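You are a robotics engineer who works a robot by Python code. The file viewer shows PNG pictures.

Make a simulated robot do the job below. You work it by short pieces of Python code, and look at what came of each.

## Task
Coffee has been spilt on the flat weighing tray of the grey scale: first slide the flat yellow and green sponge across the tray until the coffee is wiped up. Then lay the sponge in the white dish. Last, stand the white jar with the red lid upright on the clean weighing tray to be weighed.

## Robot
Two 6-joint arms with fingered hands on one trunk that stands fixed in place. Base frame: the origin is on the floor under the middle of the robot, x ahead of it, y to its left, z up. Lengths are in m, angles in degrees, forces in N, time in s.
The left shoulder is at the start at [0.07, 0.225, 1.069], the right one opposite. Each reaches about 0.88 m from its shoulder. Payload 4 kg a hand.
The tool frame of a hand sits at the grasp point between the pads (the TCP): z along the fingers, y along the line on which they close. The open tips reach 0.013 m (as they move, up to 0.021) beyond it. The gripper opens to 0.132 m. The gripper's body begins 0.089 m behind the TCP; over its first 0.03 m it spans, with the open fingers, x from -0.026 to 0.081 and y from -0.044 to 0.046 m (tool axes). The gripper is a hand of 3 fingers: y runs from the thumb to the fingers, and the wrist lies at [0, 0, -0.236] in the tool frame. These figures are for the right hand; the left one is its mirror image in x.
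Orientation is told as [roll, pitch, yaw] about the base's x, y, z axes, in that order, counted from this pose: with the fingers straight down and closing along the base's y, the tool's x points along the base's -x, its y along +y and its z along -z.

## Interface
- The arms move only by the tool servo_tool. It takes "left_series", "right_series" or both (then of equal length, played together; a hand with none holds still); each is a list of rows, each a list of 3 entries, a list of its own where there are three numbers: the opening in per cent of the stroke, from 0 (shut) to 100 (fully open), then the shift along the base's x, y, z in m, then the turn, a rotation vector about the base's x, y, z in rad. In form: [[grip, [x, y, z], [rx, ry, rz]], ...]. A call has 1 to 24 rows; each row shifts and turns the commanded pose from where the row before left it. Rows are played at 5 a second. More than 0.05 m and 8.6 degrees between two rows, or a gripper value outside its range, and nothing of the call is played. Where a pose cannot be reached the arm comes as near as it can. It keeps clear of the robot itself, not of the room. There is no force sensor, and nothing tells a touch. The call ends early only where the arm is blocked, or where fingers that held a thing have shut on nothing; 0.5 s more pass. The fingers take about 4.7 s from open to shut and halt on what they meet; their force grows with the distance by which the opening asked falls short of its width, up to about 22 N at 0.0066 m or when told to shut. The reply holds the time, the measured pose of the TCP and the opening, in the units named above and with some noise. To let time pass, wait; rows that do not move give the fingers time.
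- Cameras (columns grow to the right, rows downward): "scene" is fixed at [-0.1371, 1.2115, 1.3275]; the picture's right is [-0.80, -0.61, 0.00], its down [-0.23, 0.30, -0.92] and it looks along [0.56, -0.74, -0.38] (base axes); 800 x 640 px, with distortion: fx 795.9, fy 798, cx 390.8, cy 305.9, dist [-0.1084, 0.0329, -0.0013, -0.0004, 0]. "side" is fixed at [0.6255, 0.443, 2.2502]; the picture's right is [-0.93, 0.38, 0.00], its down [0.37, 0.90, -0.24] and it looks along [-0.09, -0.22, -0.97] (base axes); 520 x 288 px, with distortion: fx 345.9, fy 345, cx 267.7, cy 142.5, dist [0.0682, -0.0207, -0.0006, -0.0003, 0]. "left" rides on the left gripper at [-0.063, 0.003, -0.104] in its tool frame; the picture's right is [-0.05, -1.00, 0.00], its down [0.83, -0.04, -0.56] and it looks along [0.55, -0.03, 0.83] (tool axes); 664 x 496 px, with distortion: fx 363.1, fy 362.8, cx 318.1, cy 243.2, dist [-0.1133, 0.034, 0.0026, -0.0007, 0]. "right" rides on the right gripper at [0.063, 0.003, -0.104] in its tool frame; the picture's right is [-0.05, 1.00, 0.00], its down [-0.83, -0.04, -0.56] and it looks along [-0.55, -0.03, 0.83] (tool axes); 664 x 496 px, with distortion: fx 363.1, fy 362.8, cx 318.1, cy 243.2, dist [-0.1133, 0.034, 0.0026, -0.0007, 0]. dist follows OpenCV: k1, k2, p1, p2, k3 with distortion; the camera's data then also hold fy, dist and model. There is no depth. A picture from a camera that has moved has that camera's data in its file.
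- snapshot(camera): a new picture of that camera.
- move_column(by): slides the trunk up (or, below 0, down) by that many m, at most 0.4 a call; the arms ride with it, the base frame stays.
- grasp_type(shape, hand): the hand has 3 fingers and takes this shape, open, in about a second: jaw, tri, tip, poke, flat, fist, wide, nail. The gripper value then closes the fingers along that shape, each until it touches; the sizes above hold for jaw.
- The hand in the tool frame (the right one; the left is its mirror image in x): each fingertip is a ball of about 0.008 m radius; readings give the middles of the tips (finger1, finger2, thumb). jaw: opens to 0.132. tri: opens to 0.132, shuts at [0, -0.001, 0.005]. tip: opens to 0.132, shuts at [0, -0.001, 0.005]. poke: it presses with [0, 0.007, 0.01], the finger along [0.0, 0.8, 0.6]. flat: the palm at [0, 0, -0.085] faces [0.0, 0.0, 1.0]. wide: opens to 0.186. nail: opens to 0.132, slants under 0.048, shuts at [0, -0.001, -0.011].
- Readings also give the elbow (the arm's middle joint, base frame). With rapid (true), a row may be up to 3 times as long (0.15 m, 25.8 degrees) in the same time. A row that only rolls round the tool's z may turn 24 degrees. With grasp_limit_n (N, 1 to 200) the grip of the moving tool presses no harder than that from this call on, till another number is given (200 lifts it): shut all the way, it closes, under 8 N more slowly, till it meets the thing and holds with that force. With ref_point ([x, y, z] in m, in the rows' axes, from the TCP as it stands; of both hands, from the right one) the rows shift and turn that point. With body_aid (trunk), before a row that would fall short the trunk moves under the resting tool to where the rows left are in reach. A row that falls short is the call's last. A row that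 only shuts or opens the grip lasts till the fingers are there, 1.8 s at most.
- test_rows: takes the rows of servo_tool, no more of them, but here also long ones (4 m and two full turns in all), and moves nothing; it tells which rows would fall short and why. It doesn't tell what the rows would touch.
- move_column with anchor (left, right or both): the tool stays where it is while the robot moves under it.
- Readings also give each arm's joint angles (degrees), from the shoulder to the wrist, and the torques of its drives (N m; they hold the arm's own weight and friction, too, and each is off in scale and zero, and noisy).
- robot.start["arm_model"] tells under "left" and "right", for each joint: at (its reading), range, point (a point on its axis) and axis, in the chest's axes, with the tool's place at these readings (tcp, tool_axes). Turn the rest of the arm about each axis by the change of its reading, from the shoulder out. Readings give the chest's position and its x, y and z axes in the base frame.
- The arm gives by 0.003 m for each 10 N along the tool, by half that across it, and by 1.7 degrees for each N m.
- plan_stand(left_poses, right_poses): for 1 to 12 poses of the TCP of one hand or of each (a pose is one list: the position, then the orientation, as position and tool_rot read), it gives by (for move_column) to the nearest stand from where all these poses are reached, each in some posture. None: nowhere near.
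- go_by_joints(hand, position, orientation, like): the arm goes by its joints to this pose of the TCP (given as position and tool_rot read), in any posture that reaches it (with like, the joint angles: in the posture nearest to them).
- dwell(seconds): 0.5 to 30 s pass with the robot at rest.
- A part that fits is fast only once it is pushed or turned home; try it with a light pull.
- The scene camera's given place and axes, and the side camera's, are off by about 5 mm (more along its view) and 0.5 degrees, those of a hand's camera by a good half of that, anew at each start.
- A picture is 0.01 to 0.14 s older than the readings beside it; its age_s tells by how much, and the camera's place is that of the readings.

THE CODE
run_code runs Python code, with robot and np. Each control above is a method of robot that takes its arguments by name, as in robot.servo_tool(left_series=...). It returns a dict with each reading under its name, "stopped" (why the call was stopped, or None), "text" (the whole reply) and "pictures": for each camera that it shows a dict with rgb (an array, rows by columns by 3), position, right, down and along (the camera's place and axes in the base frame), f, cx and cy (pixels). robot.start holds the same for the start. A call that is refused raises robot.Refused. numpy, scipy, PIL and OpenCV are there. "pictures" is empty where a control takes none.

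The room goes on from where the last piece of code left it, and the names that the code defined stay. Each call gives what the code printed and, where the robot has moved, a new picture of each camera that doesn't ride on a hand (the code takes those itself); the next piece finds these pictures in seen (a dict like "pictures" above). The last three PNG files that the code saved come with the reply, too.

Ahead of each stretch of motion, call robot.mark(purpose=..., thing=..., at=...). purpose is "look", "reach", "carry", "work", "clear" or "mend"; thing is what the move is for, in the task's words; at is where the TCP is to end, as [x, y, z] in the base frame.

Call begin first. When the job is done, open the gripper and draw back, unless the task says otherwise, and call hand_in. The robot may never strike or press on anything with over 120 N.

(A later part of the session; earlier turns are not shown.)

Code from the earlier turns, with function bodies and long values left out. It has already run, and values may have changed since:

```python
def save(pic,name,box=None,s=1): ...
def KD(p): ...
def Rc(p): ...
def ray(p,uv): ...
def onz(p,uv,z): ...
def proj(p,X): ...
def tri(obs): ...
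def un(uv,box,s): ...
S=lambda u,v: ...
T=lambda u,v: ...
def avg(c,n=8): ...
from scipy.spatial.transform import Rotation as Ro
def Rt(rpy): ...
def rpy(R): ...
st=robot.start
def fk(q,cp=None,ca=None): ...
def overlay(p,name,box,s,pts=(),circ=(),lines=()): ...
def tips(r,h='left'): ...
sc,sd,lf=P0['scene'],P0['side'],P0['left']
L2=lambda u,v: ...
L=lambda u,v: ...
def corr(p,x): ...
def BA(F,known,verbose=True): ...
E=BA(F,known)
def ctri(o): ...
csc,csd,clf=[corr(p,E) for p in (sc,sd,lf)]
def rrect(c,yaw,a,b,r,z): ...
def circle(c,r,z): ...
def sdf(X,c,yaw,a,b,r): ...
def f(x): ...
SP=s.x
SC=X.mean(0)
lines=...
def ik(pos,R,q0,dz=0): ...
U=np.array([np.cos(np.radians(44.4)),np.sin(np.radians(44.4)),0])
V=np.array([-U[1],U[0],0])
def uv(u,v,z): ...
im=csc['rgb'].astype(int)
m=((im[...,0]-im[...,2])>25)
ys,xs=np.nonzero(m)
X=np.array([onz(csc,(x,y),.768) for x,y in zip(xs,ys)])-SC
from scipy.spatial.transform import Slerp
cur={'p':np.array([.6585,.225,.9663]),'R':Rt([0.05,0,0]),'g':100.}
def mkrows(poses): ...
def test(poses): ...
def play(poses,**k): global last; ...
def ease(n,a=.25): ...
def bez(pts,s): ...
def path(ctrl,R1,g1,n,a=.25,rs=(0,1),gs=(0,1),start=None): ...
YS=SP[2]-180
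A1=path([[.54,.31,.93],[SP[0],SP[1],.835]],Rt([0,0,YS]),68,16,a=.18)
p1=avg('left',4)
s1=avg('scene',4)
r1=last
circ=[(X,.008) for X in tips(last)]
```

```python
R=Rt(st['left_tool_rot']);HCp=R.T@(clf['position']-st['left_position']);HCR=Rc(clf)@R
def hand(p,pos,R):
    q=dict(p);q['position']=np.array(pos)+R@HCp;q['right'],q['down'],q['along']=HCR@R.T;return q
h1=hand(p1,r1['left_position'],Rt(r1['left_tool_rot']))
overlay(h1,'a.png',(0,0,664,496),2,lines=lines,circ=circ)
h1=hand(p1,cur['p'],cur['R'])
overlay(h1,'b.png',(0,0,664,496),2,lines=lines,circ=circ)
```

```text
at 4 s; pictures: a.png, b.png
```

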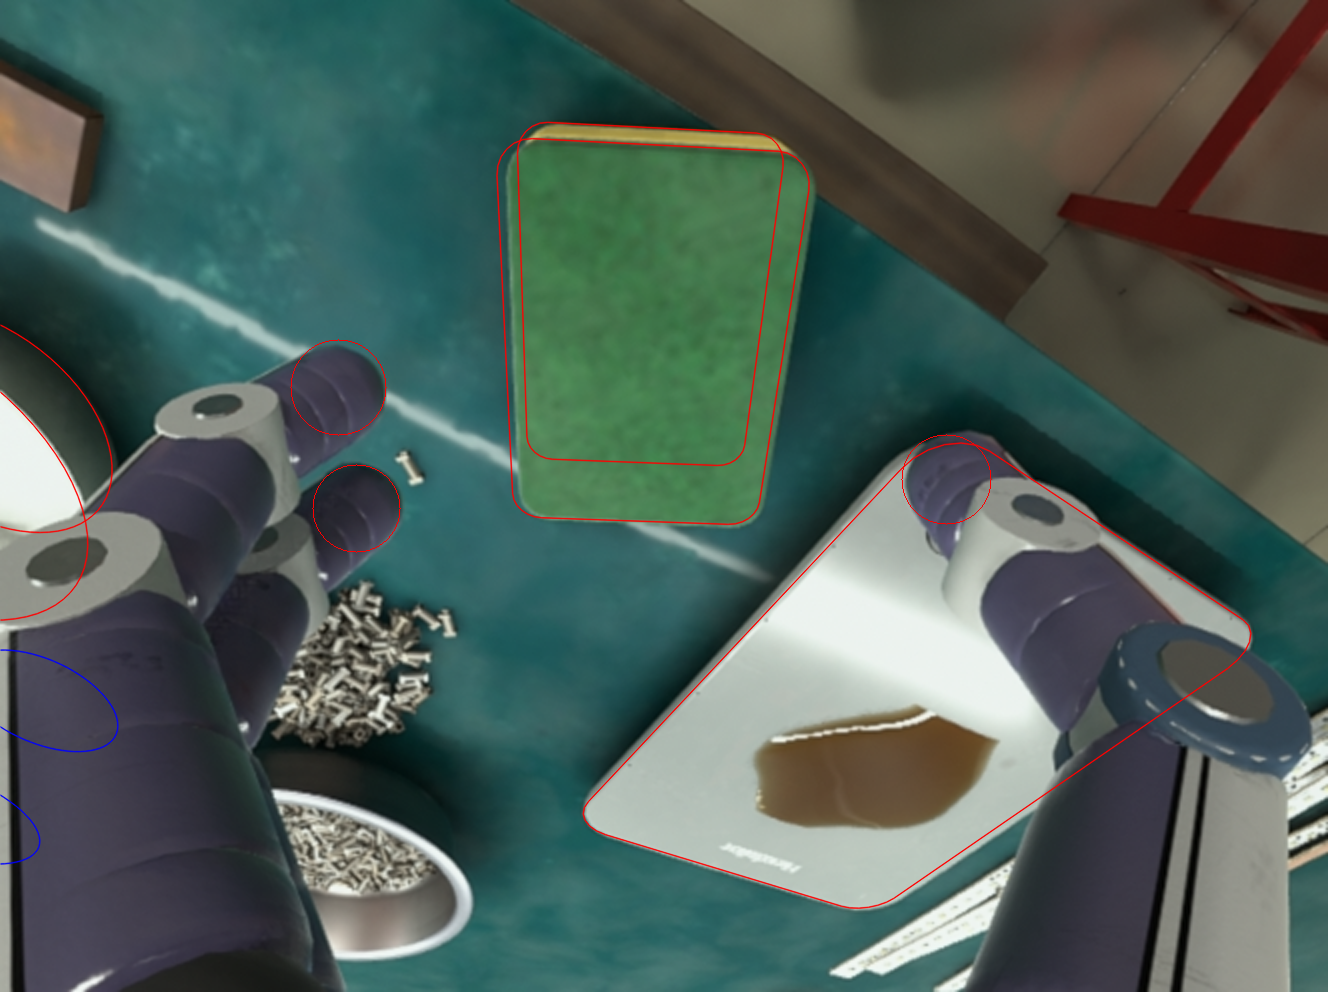

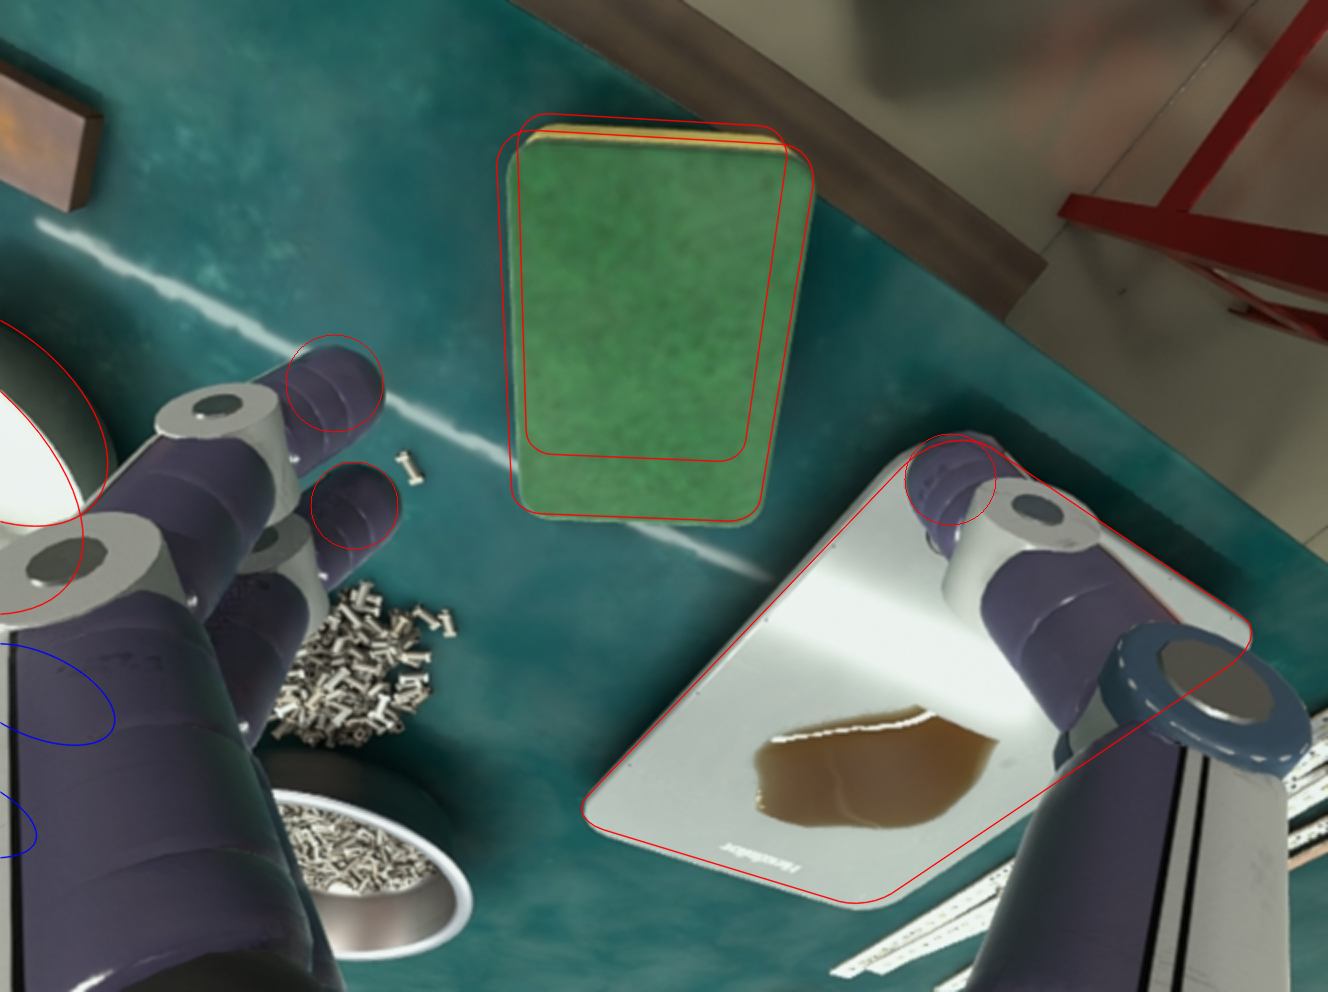

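```python
G=np.array([.5238,.3212,.7735])
A=path([G],cur['R'],60,6,a=.35)
A+=[(G,cur['R'],0)]
play(A,grasp_limit_n=15)
def look(box=(250,300,470,490),s=6,ln=None):
    global ph,ps
    ph=avg('left',3);ph['name']='left';ps=avg('scene',4);ps['name']='scene';ps=corr(ps,E)
    ph=hand(ph,last['left_position'],Rt(last['left_tool_rot']))
    circ=[(X,.008) for X in tips(last)] if ln else []
    overlay(ph,'a.png',(0,0,664,496),2,lines=ln or [],circ=circ)
    overlay(ps,'b.png',box,s,lines=ln or [],circ=circ)
look((320,300,470,420),7,lines)
```

```text
stopped None | cmd [0.5238 0.3212 0.7735] [   0.        0.     -107.4453]
t: 8.1
left_position: [0.5233, 0.3216, 0.7767]
left_tool_rot: [0.0, -0.6, -107.7]
left_opening: 0.0358
left_shape: jaw
left_fingertips: [[-0.0124, 0.0237, 0.0037], [0.0112, 0.0238, 0.0032], [0.0005, -0.0235, 0.003]]
left_joint angles: [136.1, 20.3, 0.0, 102.1, -24.9, -34.0, -11.2]
left_joint torques: [14.8, -3.36, 0.08, -3.42, 0.01, -0.03, -0.1]
left_elbow: [0.3021, 0.3363, 1.2667]
left joints allow a turn about the tool's z of: [160.0, -180.0]
trunk travel left (down, up): [-0.602, 0.238]
chest position: [0.0202, -0.0005, 1.0685]
chest axes: [[0.9998, 0.0, -0.0191], [0.0, 1.0, 0.0001], [0.0191, -0.0001, 0.9998]]
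at 8 s; pictures: scene, side, a.png, b.png
```

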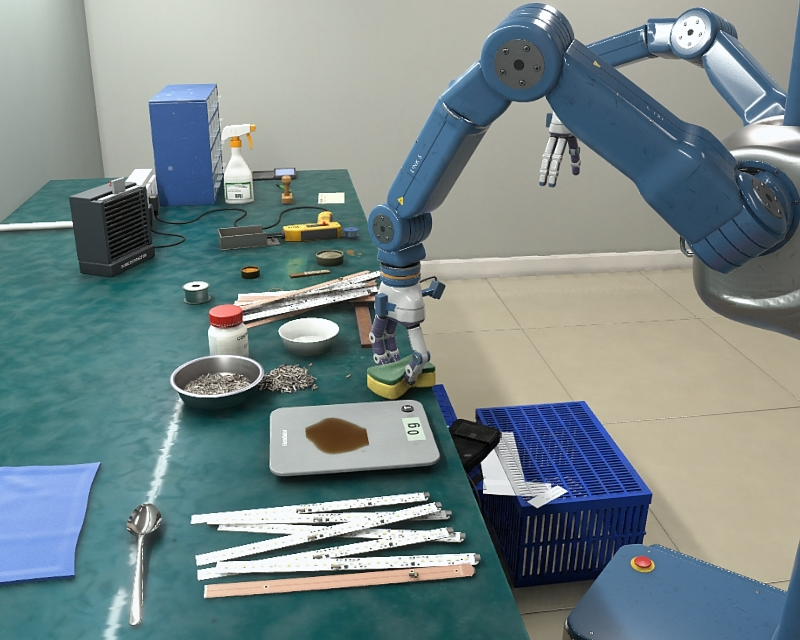

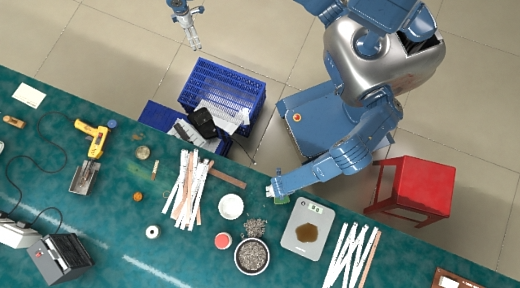

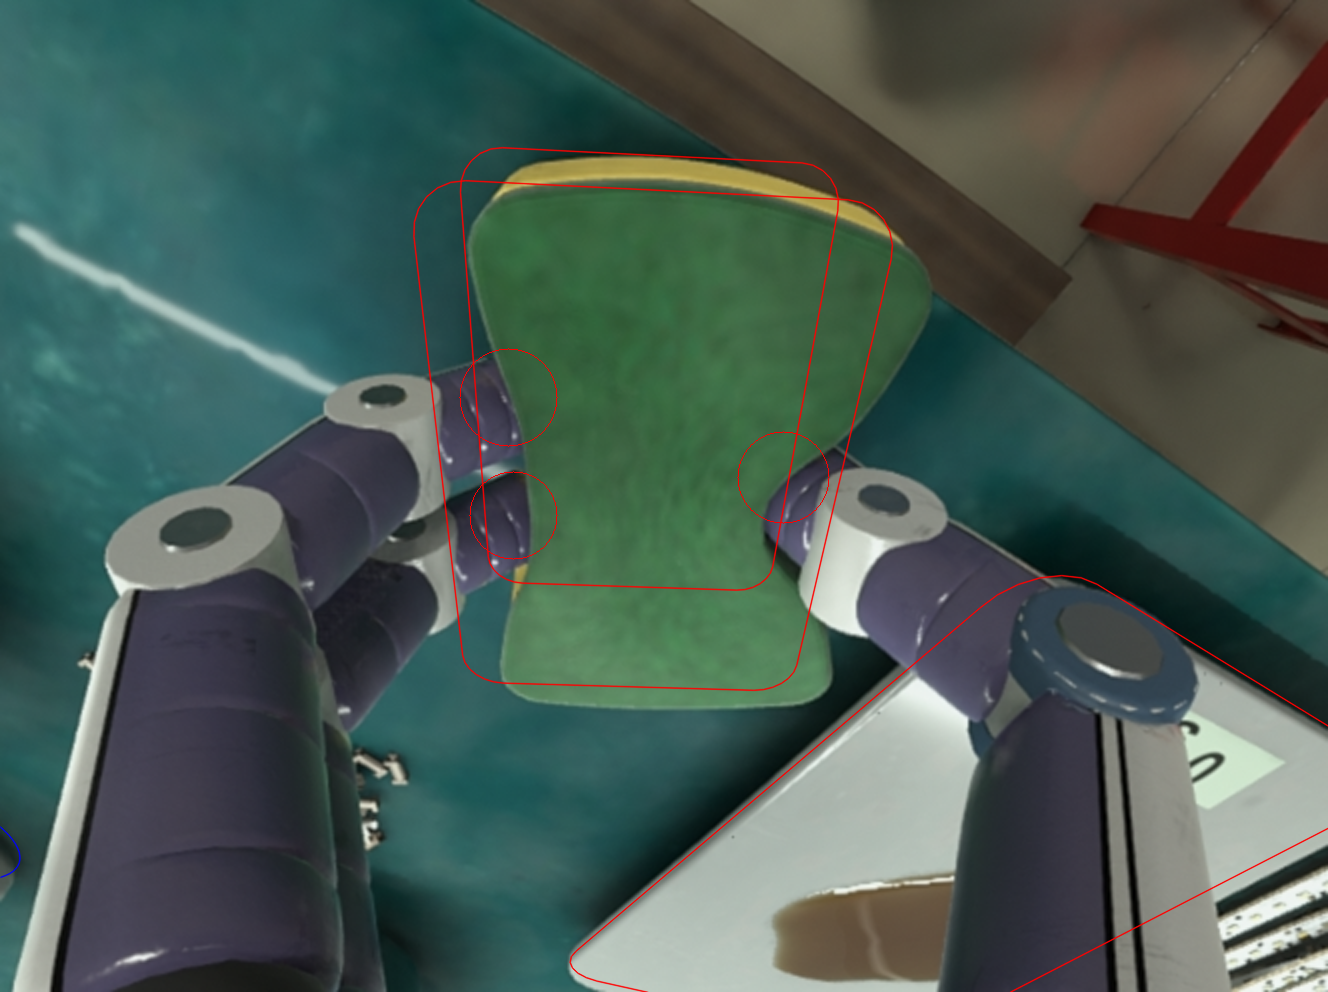

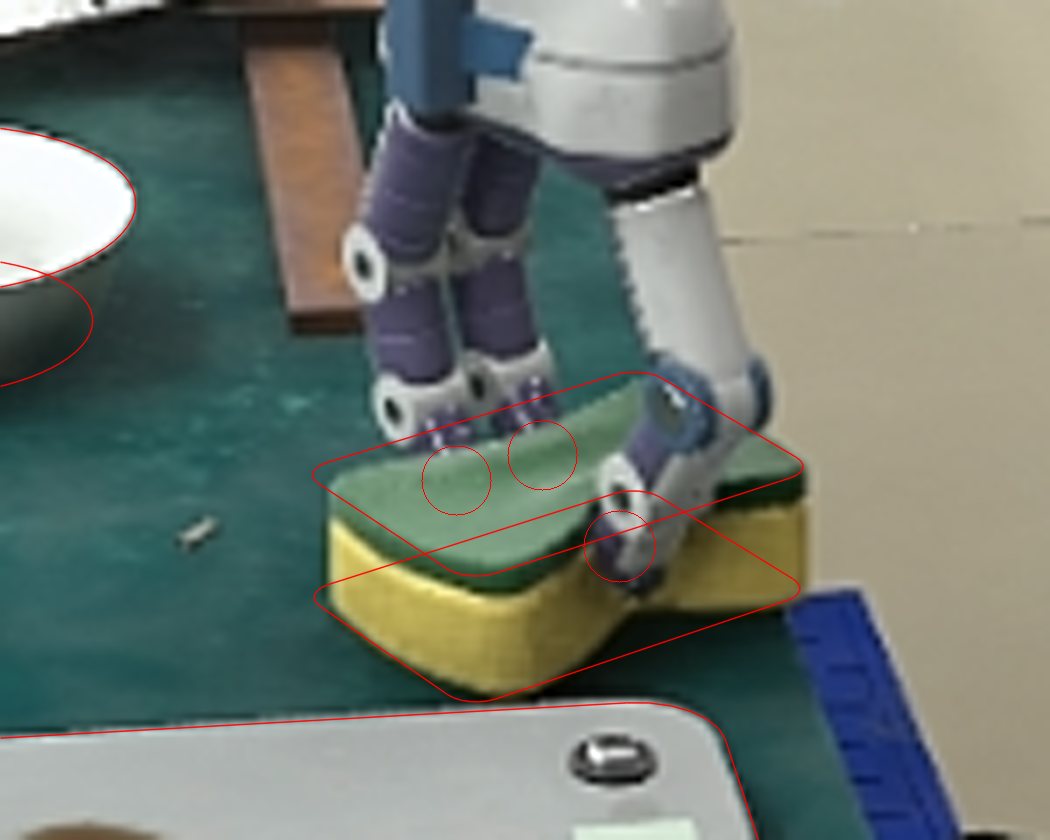

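```python
RW=Rt([0,0.5,-135.4]);RW=Ro.from_rotvec([0,0,0]).as_matrix()@RW
W0=uv(.02,-.055,.81)
robot.mark(purpose='carry',thing='yellow and green sponge',at=uv(.02,-.055,.792).tolist())
A=[(cur['p'],cur['R'],38)]
A+=path([cur['p']+[0,0,.075],W0+[0,-.01,.04],W0],RW,38,12,start=A[-1])
test(A)
play(A)
look((280,310,470,480),6)
```

```text
every row is in reach
left fingertips at the last pose, as now bent (base frame): [[0.531, 0.451, 0.808], [0.549, 0.468, 0.808], [0.508, 0.493, 0.809]]
stopped None | cmd [0.5238 0.476  0.81  ] [   0.     0.5 -135.4]
t: 12.4
left_position: [0.5224, 0.4773, 0.8132]
left_tool_rot: [-0.2, 0.2, -135.5]
left_opening: 0.0451
left_shape: jaw
left_fingertips: [[-0.0128, 0.0308, 0.0057], [0.0117, 0.0302, 0.0055], [-0.0003, -0.0342, 0.0048]]
left_joint angles: [141.6, 44.0, 0.0, 88.2, -43.2, -51.8, -46.9]
left_joint torques: [12.49, -8.21, 0.17, -3.71, 0.05, 0.0, -0.02]
left_elbow: [0.2394, 0.449, 1.2325]
left joints allow a turn about the tool's z of: [120.0, -220.0]
trunk travel left (down, up): [-0.602, 0.238]
chest position: [0.0199, -0.0005, 1.0685]
chest axes: [[0.9998, 0.0, -0.0189], [0.0, 1.0, 0.0], [0.0189, 0.0, 0.9998]]
at 12 s; pictures: scene, side, a.png, b.png
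```

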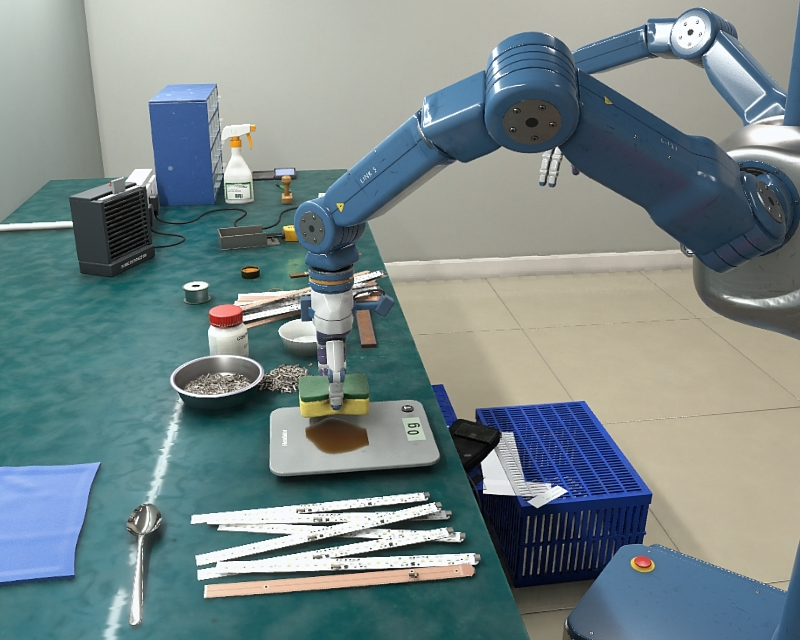

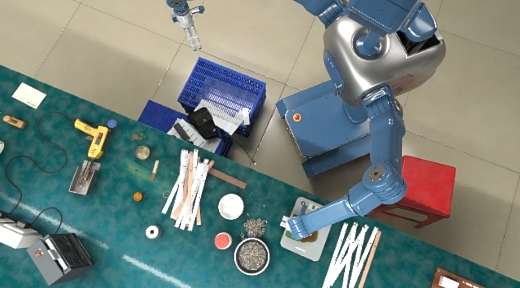

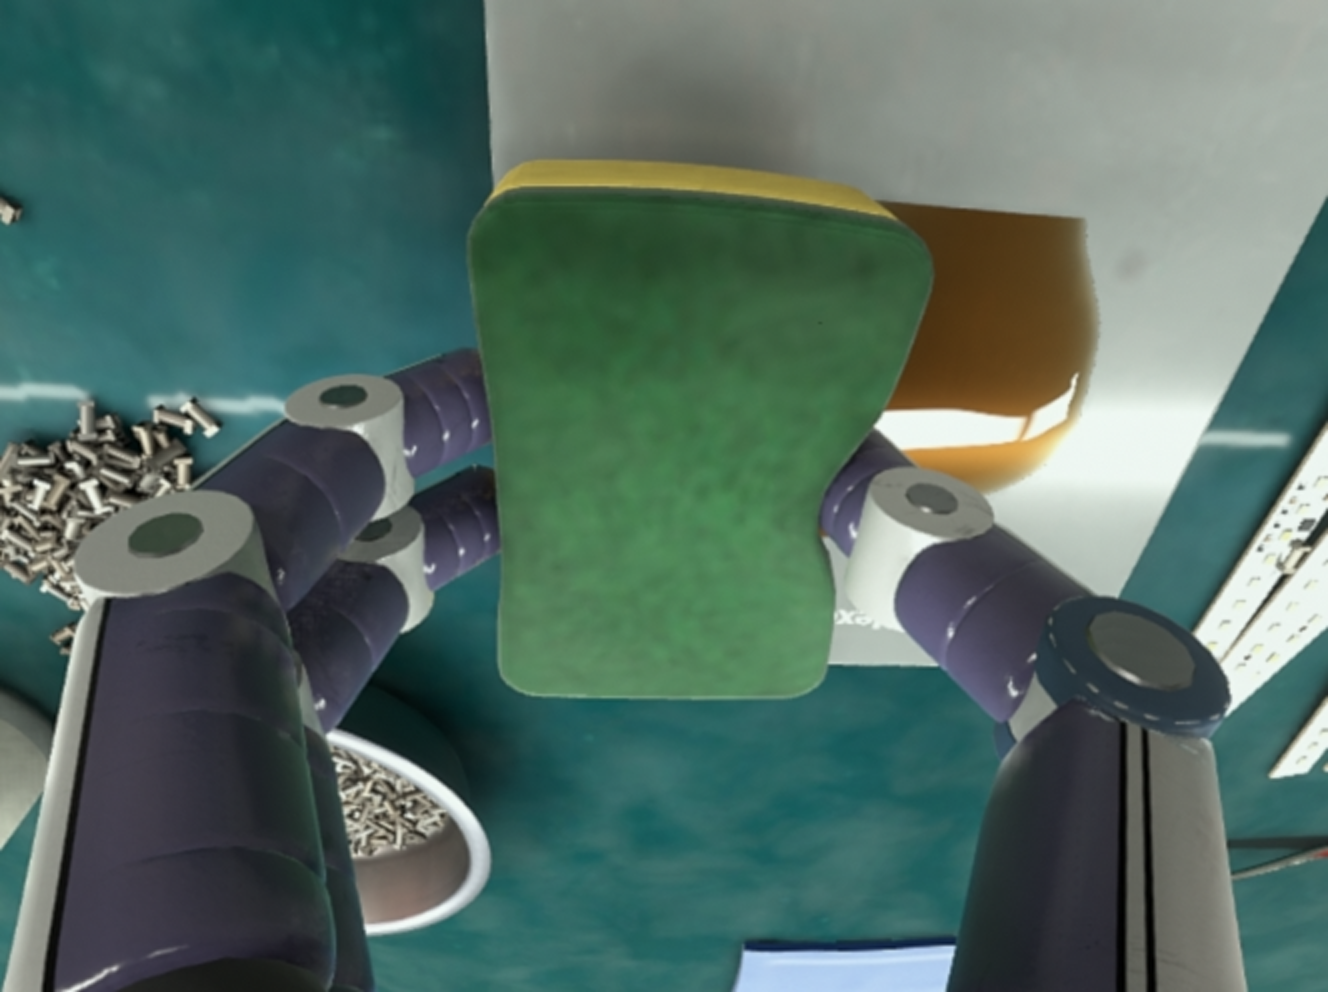

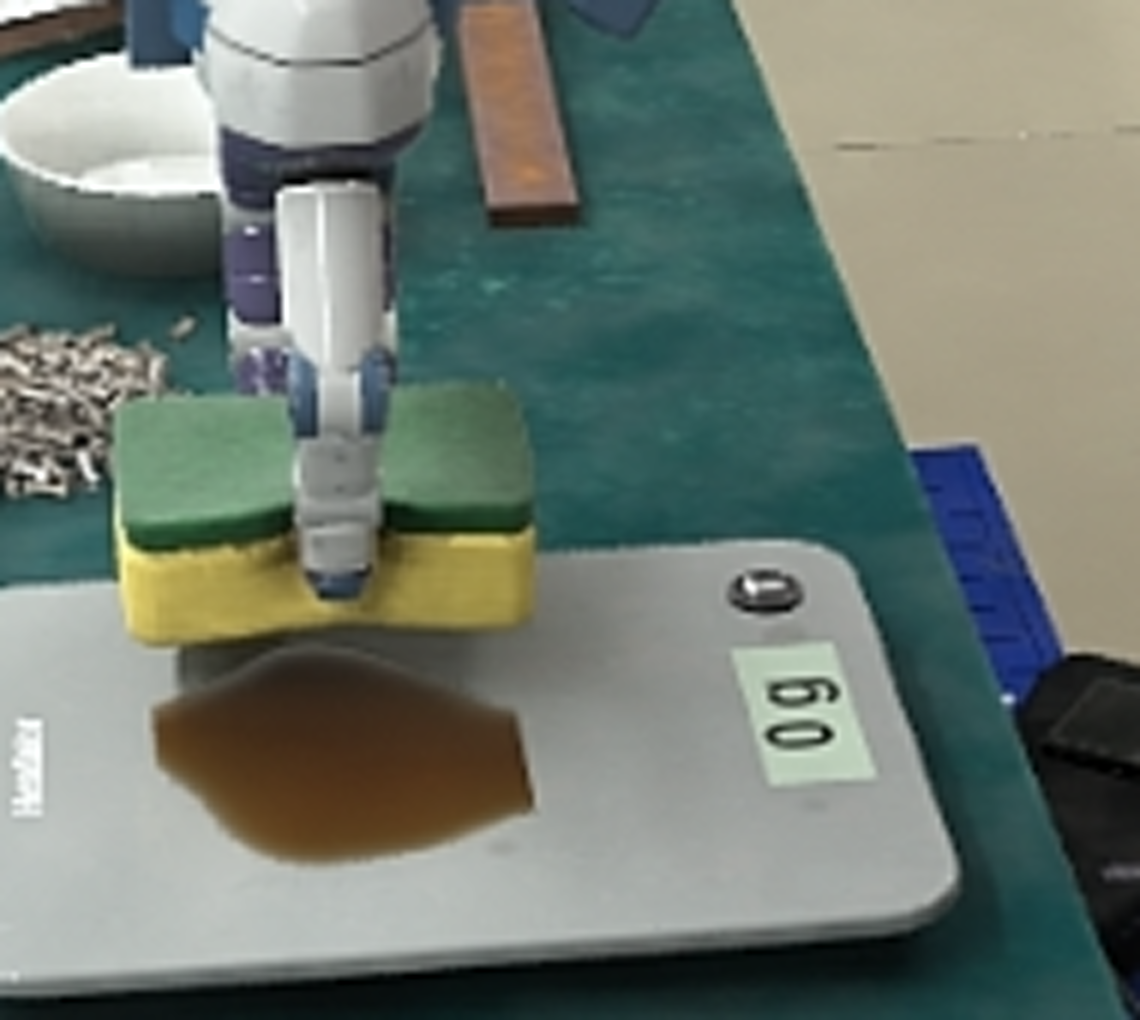

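```python
robot.mark(purpose='work',thing='coffee on the weighing tray',at=uv(.02,.042,.792).tolist())
A=path([cur['p']+[0,0,-.021]],RW,38,4,a=.4)
play(A)
look((280,310,470,480),6)
```

```text
stopped None | cmd [0.5238 0.476  0.789 ] [   0.     0.5 -135.4]
t: 13.5
left_position: [0.5241, 0.4765, 0.7927]
left_tool_rot: [-0.3, 0.1, -135.5]
left_opening: 0.0455
left_shape: jaw
left_fingertips: [[-0.012, 0.0315, 0.0045], [0.0117, 0.0302, 0.0055], [-0.0003, -0.0342, 0.0048]]
left_joint angles: [138.6, 43.7, 0.0, 87.8, -42.6, -49.2, -47.4]
left_joint torques: [12.56, -6.8, 0.28, -3.18, -0.06, 0.02, -0.08]
left_elbow: [0.2454, 0.4445, 1.2268]
left joints allow a turn about the tool's z of: [120.0, -220.0]
trunk travel left (down, up): [-0.602, 0.238]
chest position: [0.0199, -0.0008, 1.0686]
chest axes: [[0.9998, 0.0, -0.0189], [0.0, 1.0, 0.0003], [0.0189, -0.0003, 0.9998]]
at 14 s; pictures: scene, side, a.png, b.png
```

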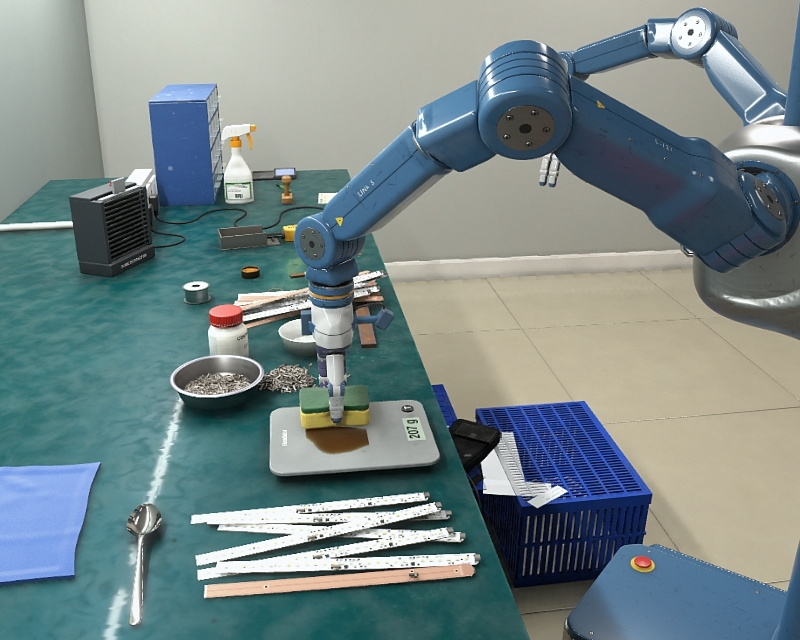

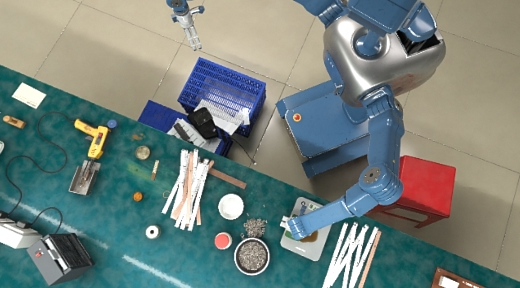

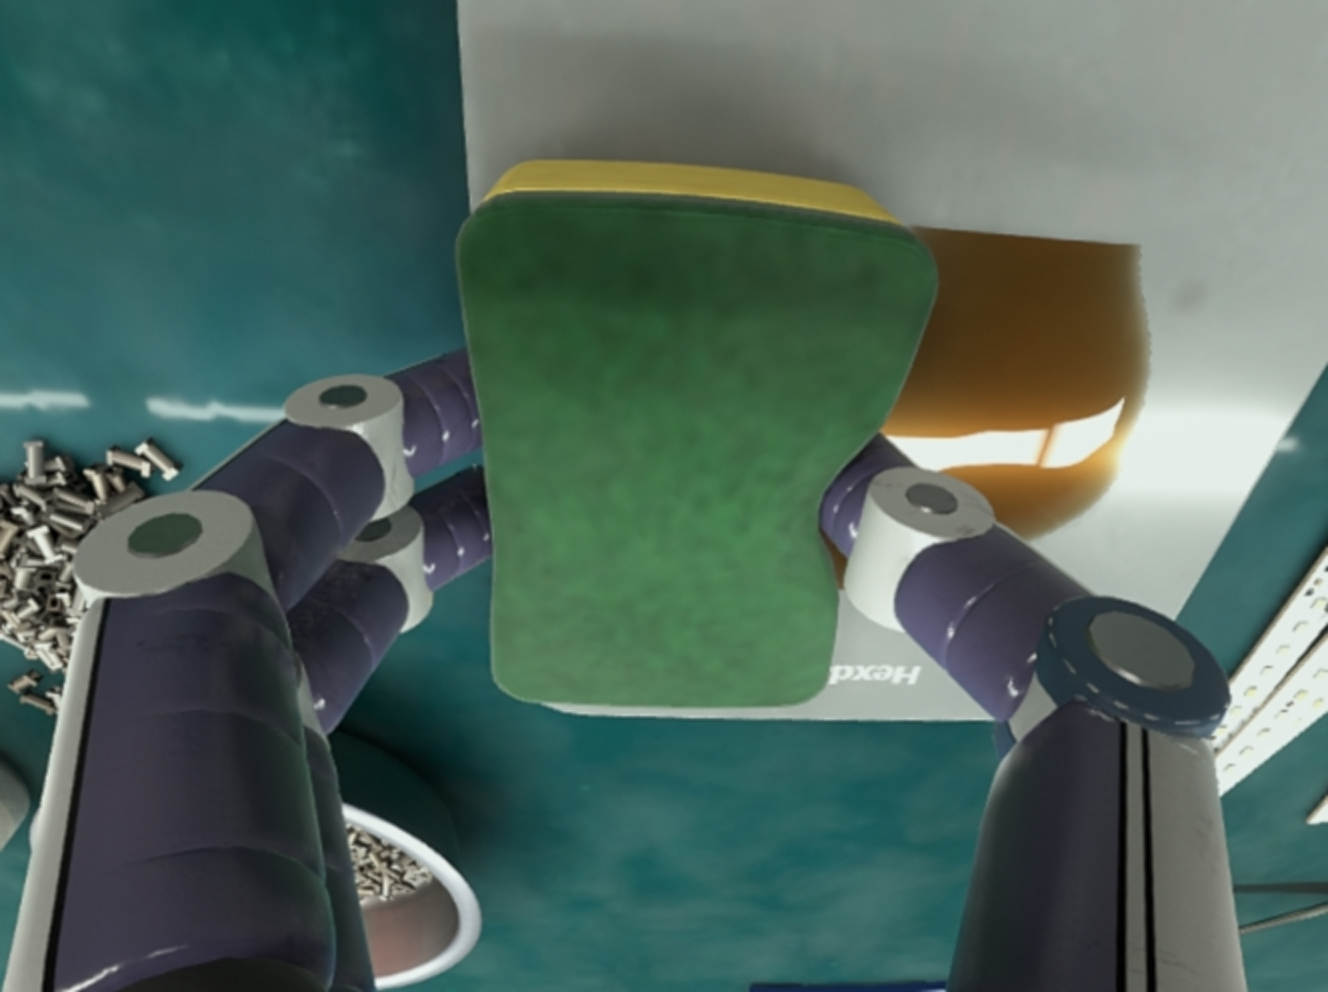

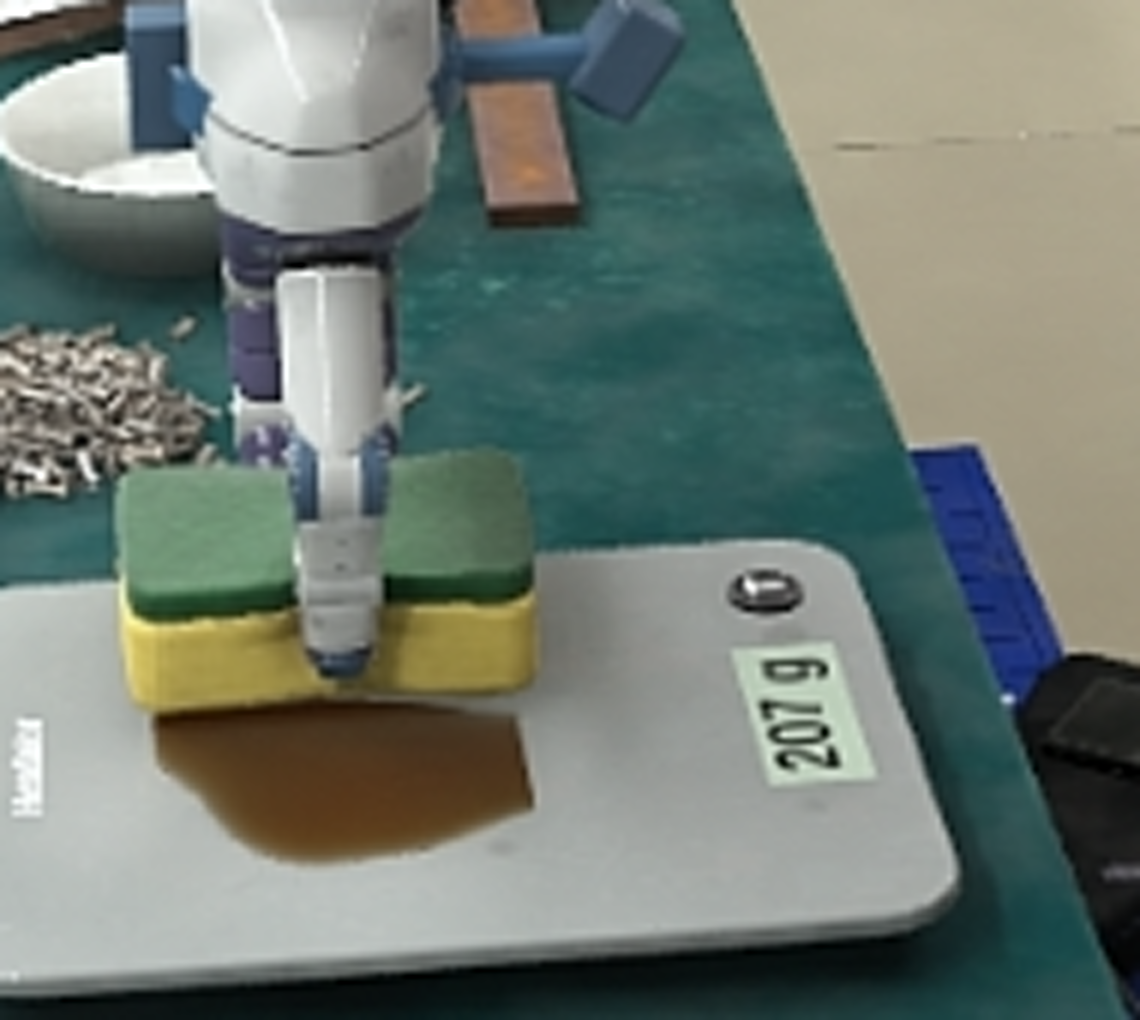

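```python
ZW=.7885
A=path([uv(.02,.045,ZW)],RW,38,14,a=.2)
t=robot.test_rows(left_series=mkrows(A))['text'];print(t)
if 'every row is in reach' in t:
    play(A)
    look((260,330,450,490),6)
```

```text
every row is in reach
left fingertips at the last pose, as now bent (base frame): [[0.468, 0.517, 0.786], [0.484, 0.535, 0.785], [0.431, 0.572, 0.786]]
stopped None | cmd [0.4538 0.5475 0.7885] [   0.     0.5 -135.4]
t: 16.6
left_position: [0.4538, 0.5486, 0.7914]
left_tool_rot: [0.0, -0.1, -135.6]
left_opening: 0.0459
left_shape: jaw
left_fingertips: [[-0.012, 0.0315, 0.0045], [0.0123, 0.0316, 0.0065], [-0.0003, -0.0342, 0.0048]]
left_joint angles: [156.7, 70.6, 0.0, 91.6, -71.1, -65.1, -44.0]
left_joint torques: [8.32, -11.81, 0.3, -1.84, -0.26, -0.24, -0.01]
left_elbow: [0.138, 0.5305, 1.1543]
left joints allow a turn about the tool's z of: [120.0, -220.0]
trunk travel left (down, up): [-0.602, 0.238]
chest position: [0.02, -0.0007, 1.0685]
chest axes: [[0.9998, 0.0, -0.019], [0.0, 1.0, 0.0003], [0.019, -0.0003, 0.9998]]
at 17 s; pictures: scene, side, a.png, b.png
```

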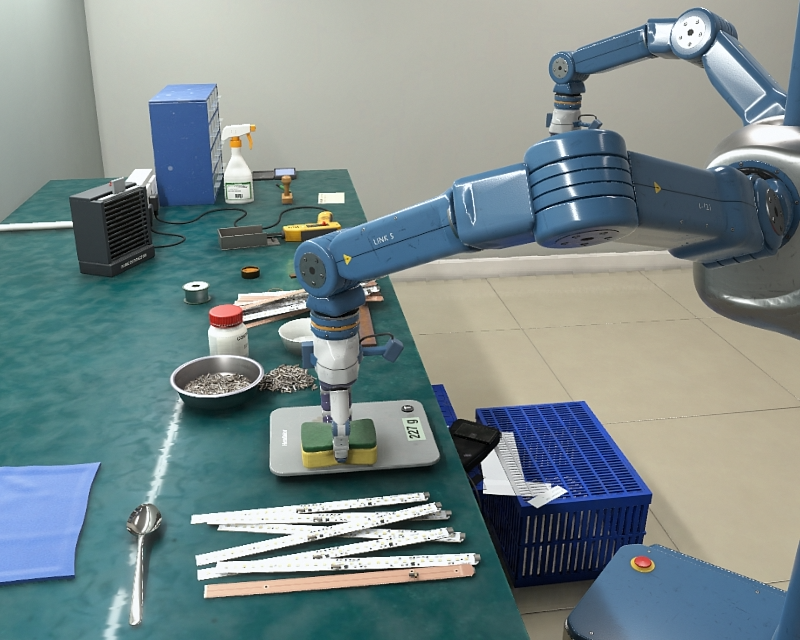

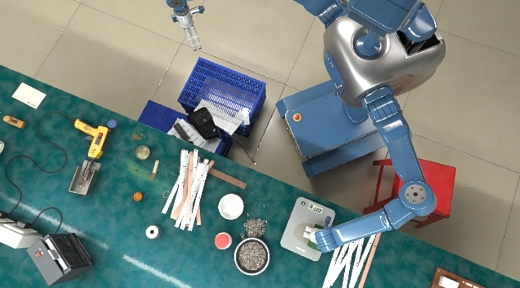

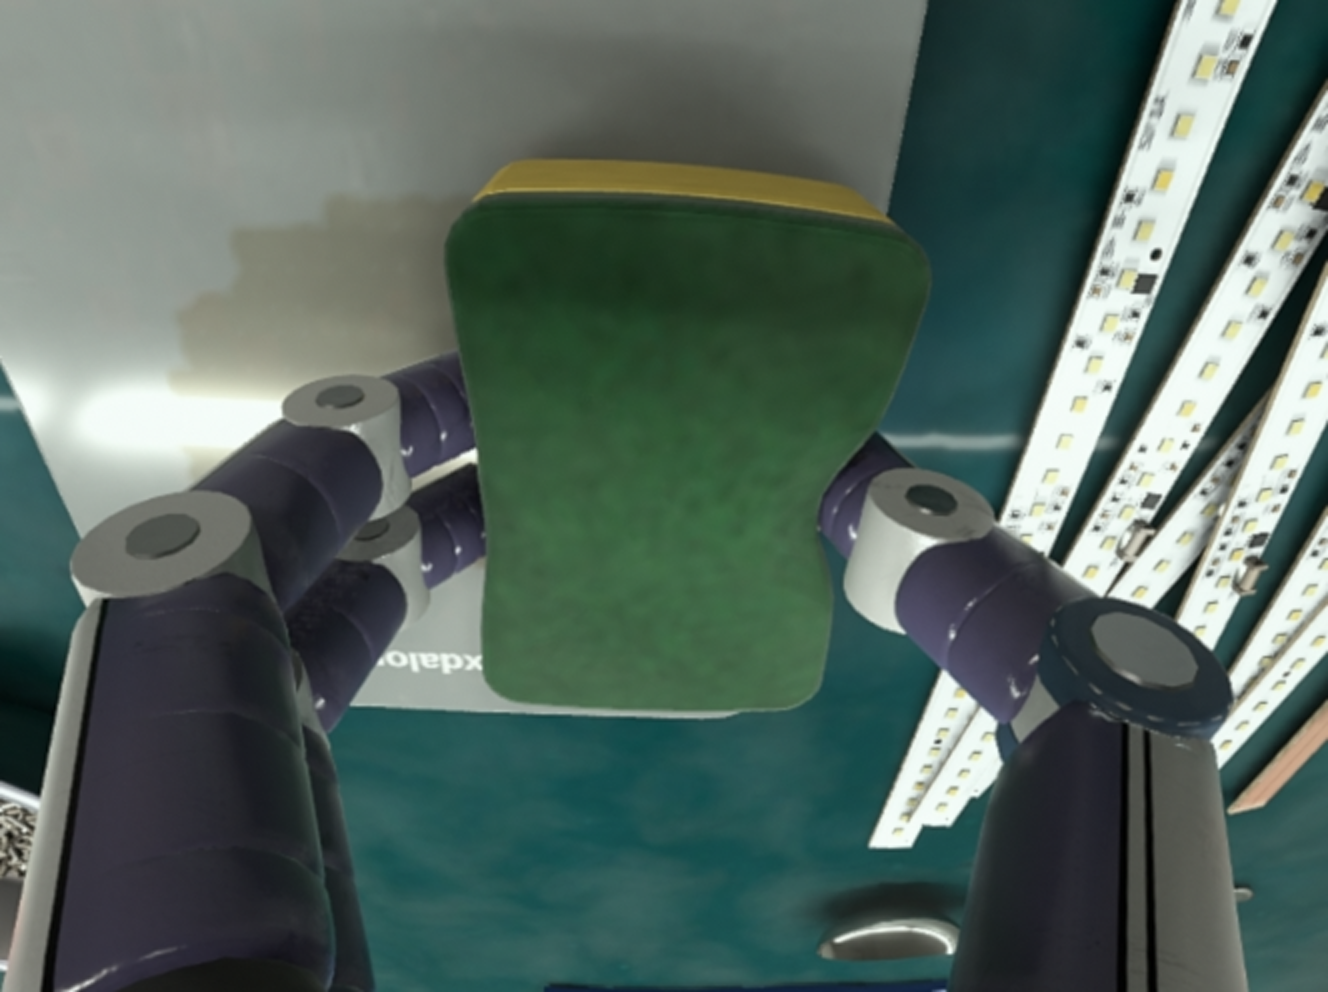

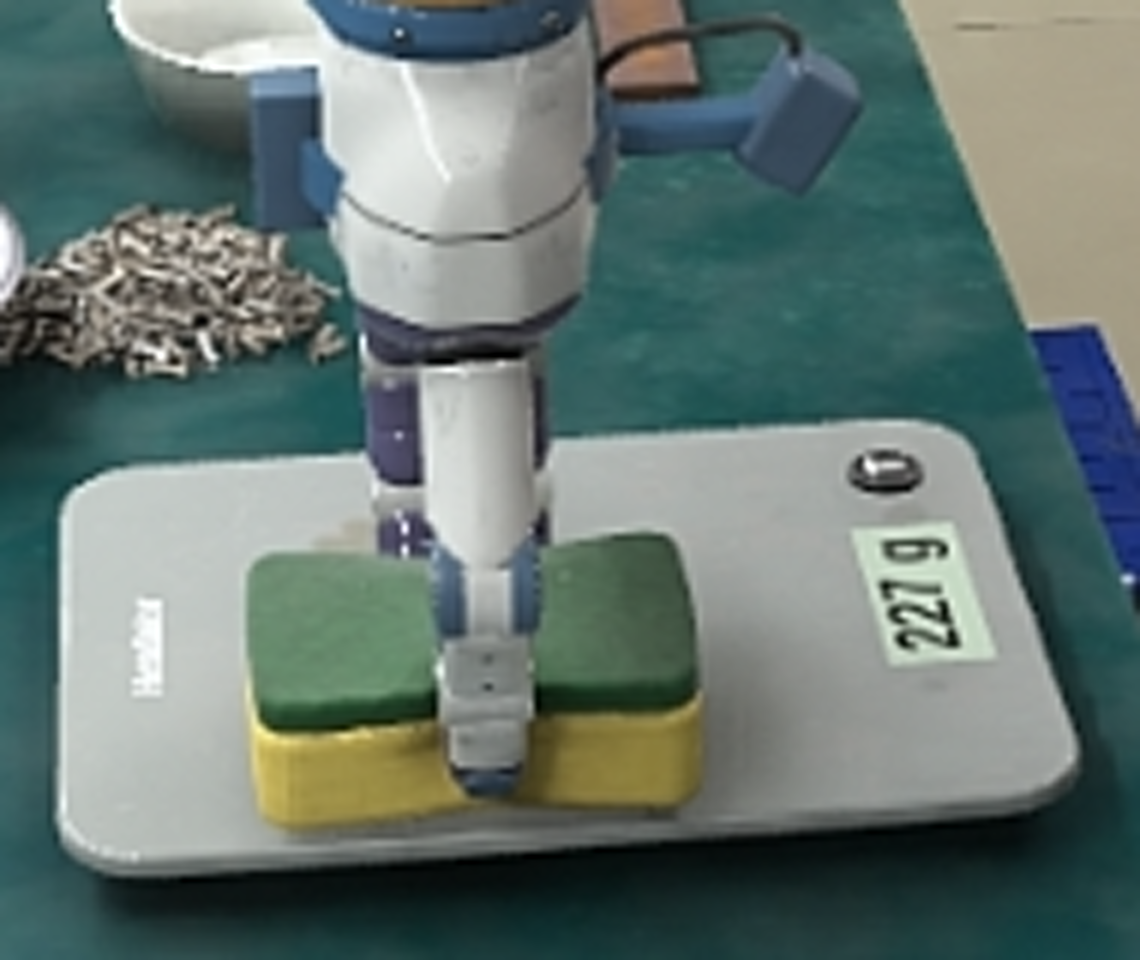

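```python
robot.mark(purpose='work',thing='coffee on the weighing tray',at=uv(.02,-.055,.792).tolist())
A=path([uv(.02,-.055,ZW)],RW,38,13,a=.2)
play(A)
look((260,330,450,490),6)
```

```text
stopped None | cmd [0.5238 0.476  0.7885] [   0.     0.5 -135.4]
t: 19.5
left_position: [0.5234, 0.4763, 0.792]
left_tool_rot: [-0.1, -0.1, -135.4]
left_opening: 0.0471
left_shape: jaw
left_fingertips: [[-0.012, 0.0315, 0.0045], [0.0124, 0.0296, 0.0057], [0.0001, -0.0338, 0.004]]
left_joint angles: [138.5, 43.7, 0.0, 87.7, -42.3, -49.3, -47.5]
left_joint torques: [12.26, -7.56, 0.26, -2.91, 0.2, 0.22, -0.03]
left_elbow: [0.2442, 0.4487, 1.2228]
left joints allow a turn about the tool's z of: [120.0, -220.0]
trunk travel left (down, up): [-0.602, 0.238]
chest position: [0.02, -0.0005, 1.0685]
chest axes: [[0.9998, 0.0, -0.019], [0.0, 1.0, 0.0001], [0.019, -0.0001, 0.9998]]
at 19 s; pictures: scene, side, a.png, b.png
```

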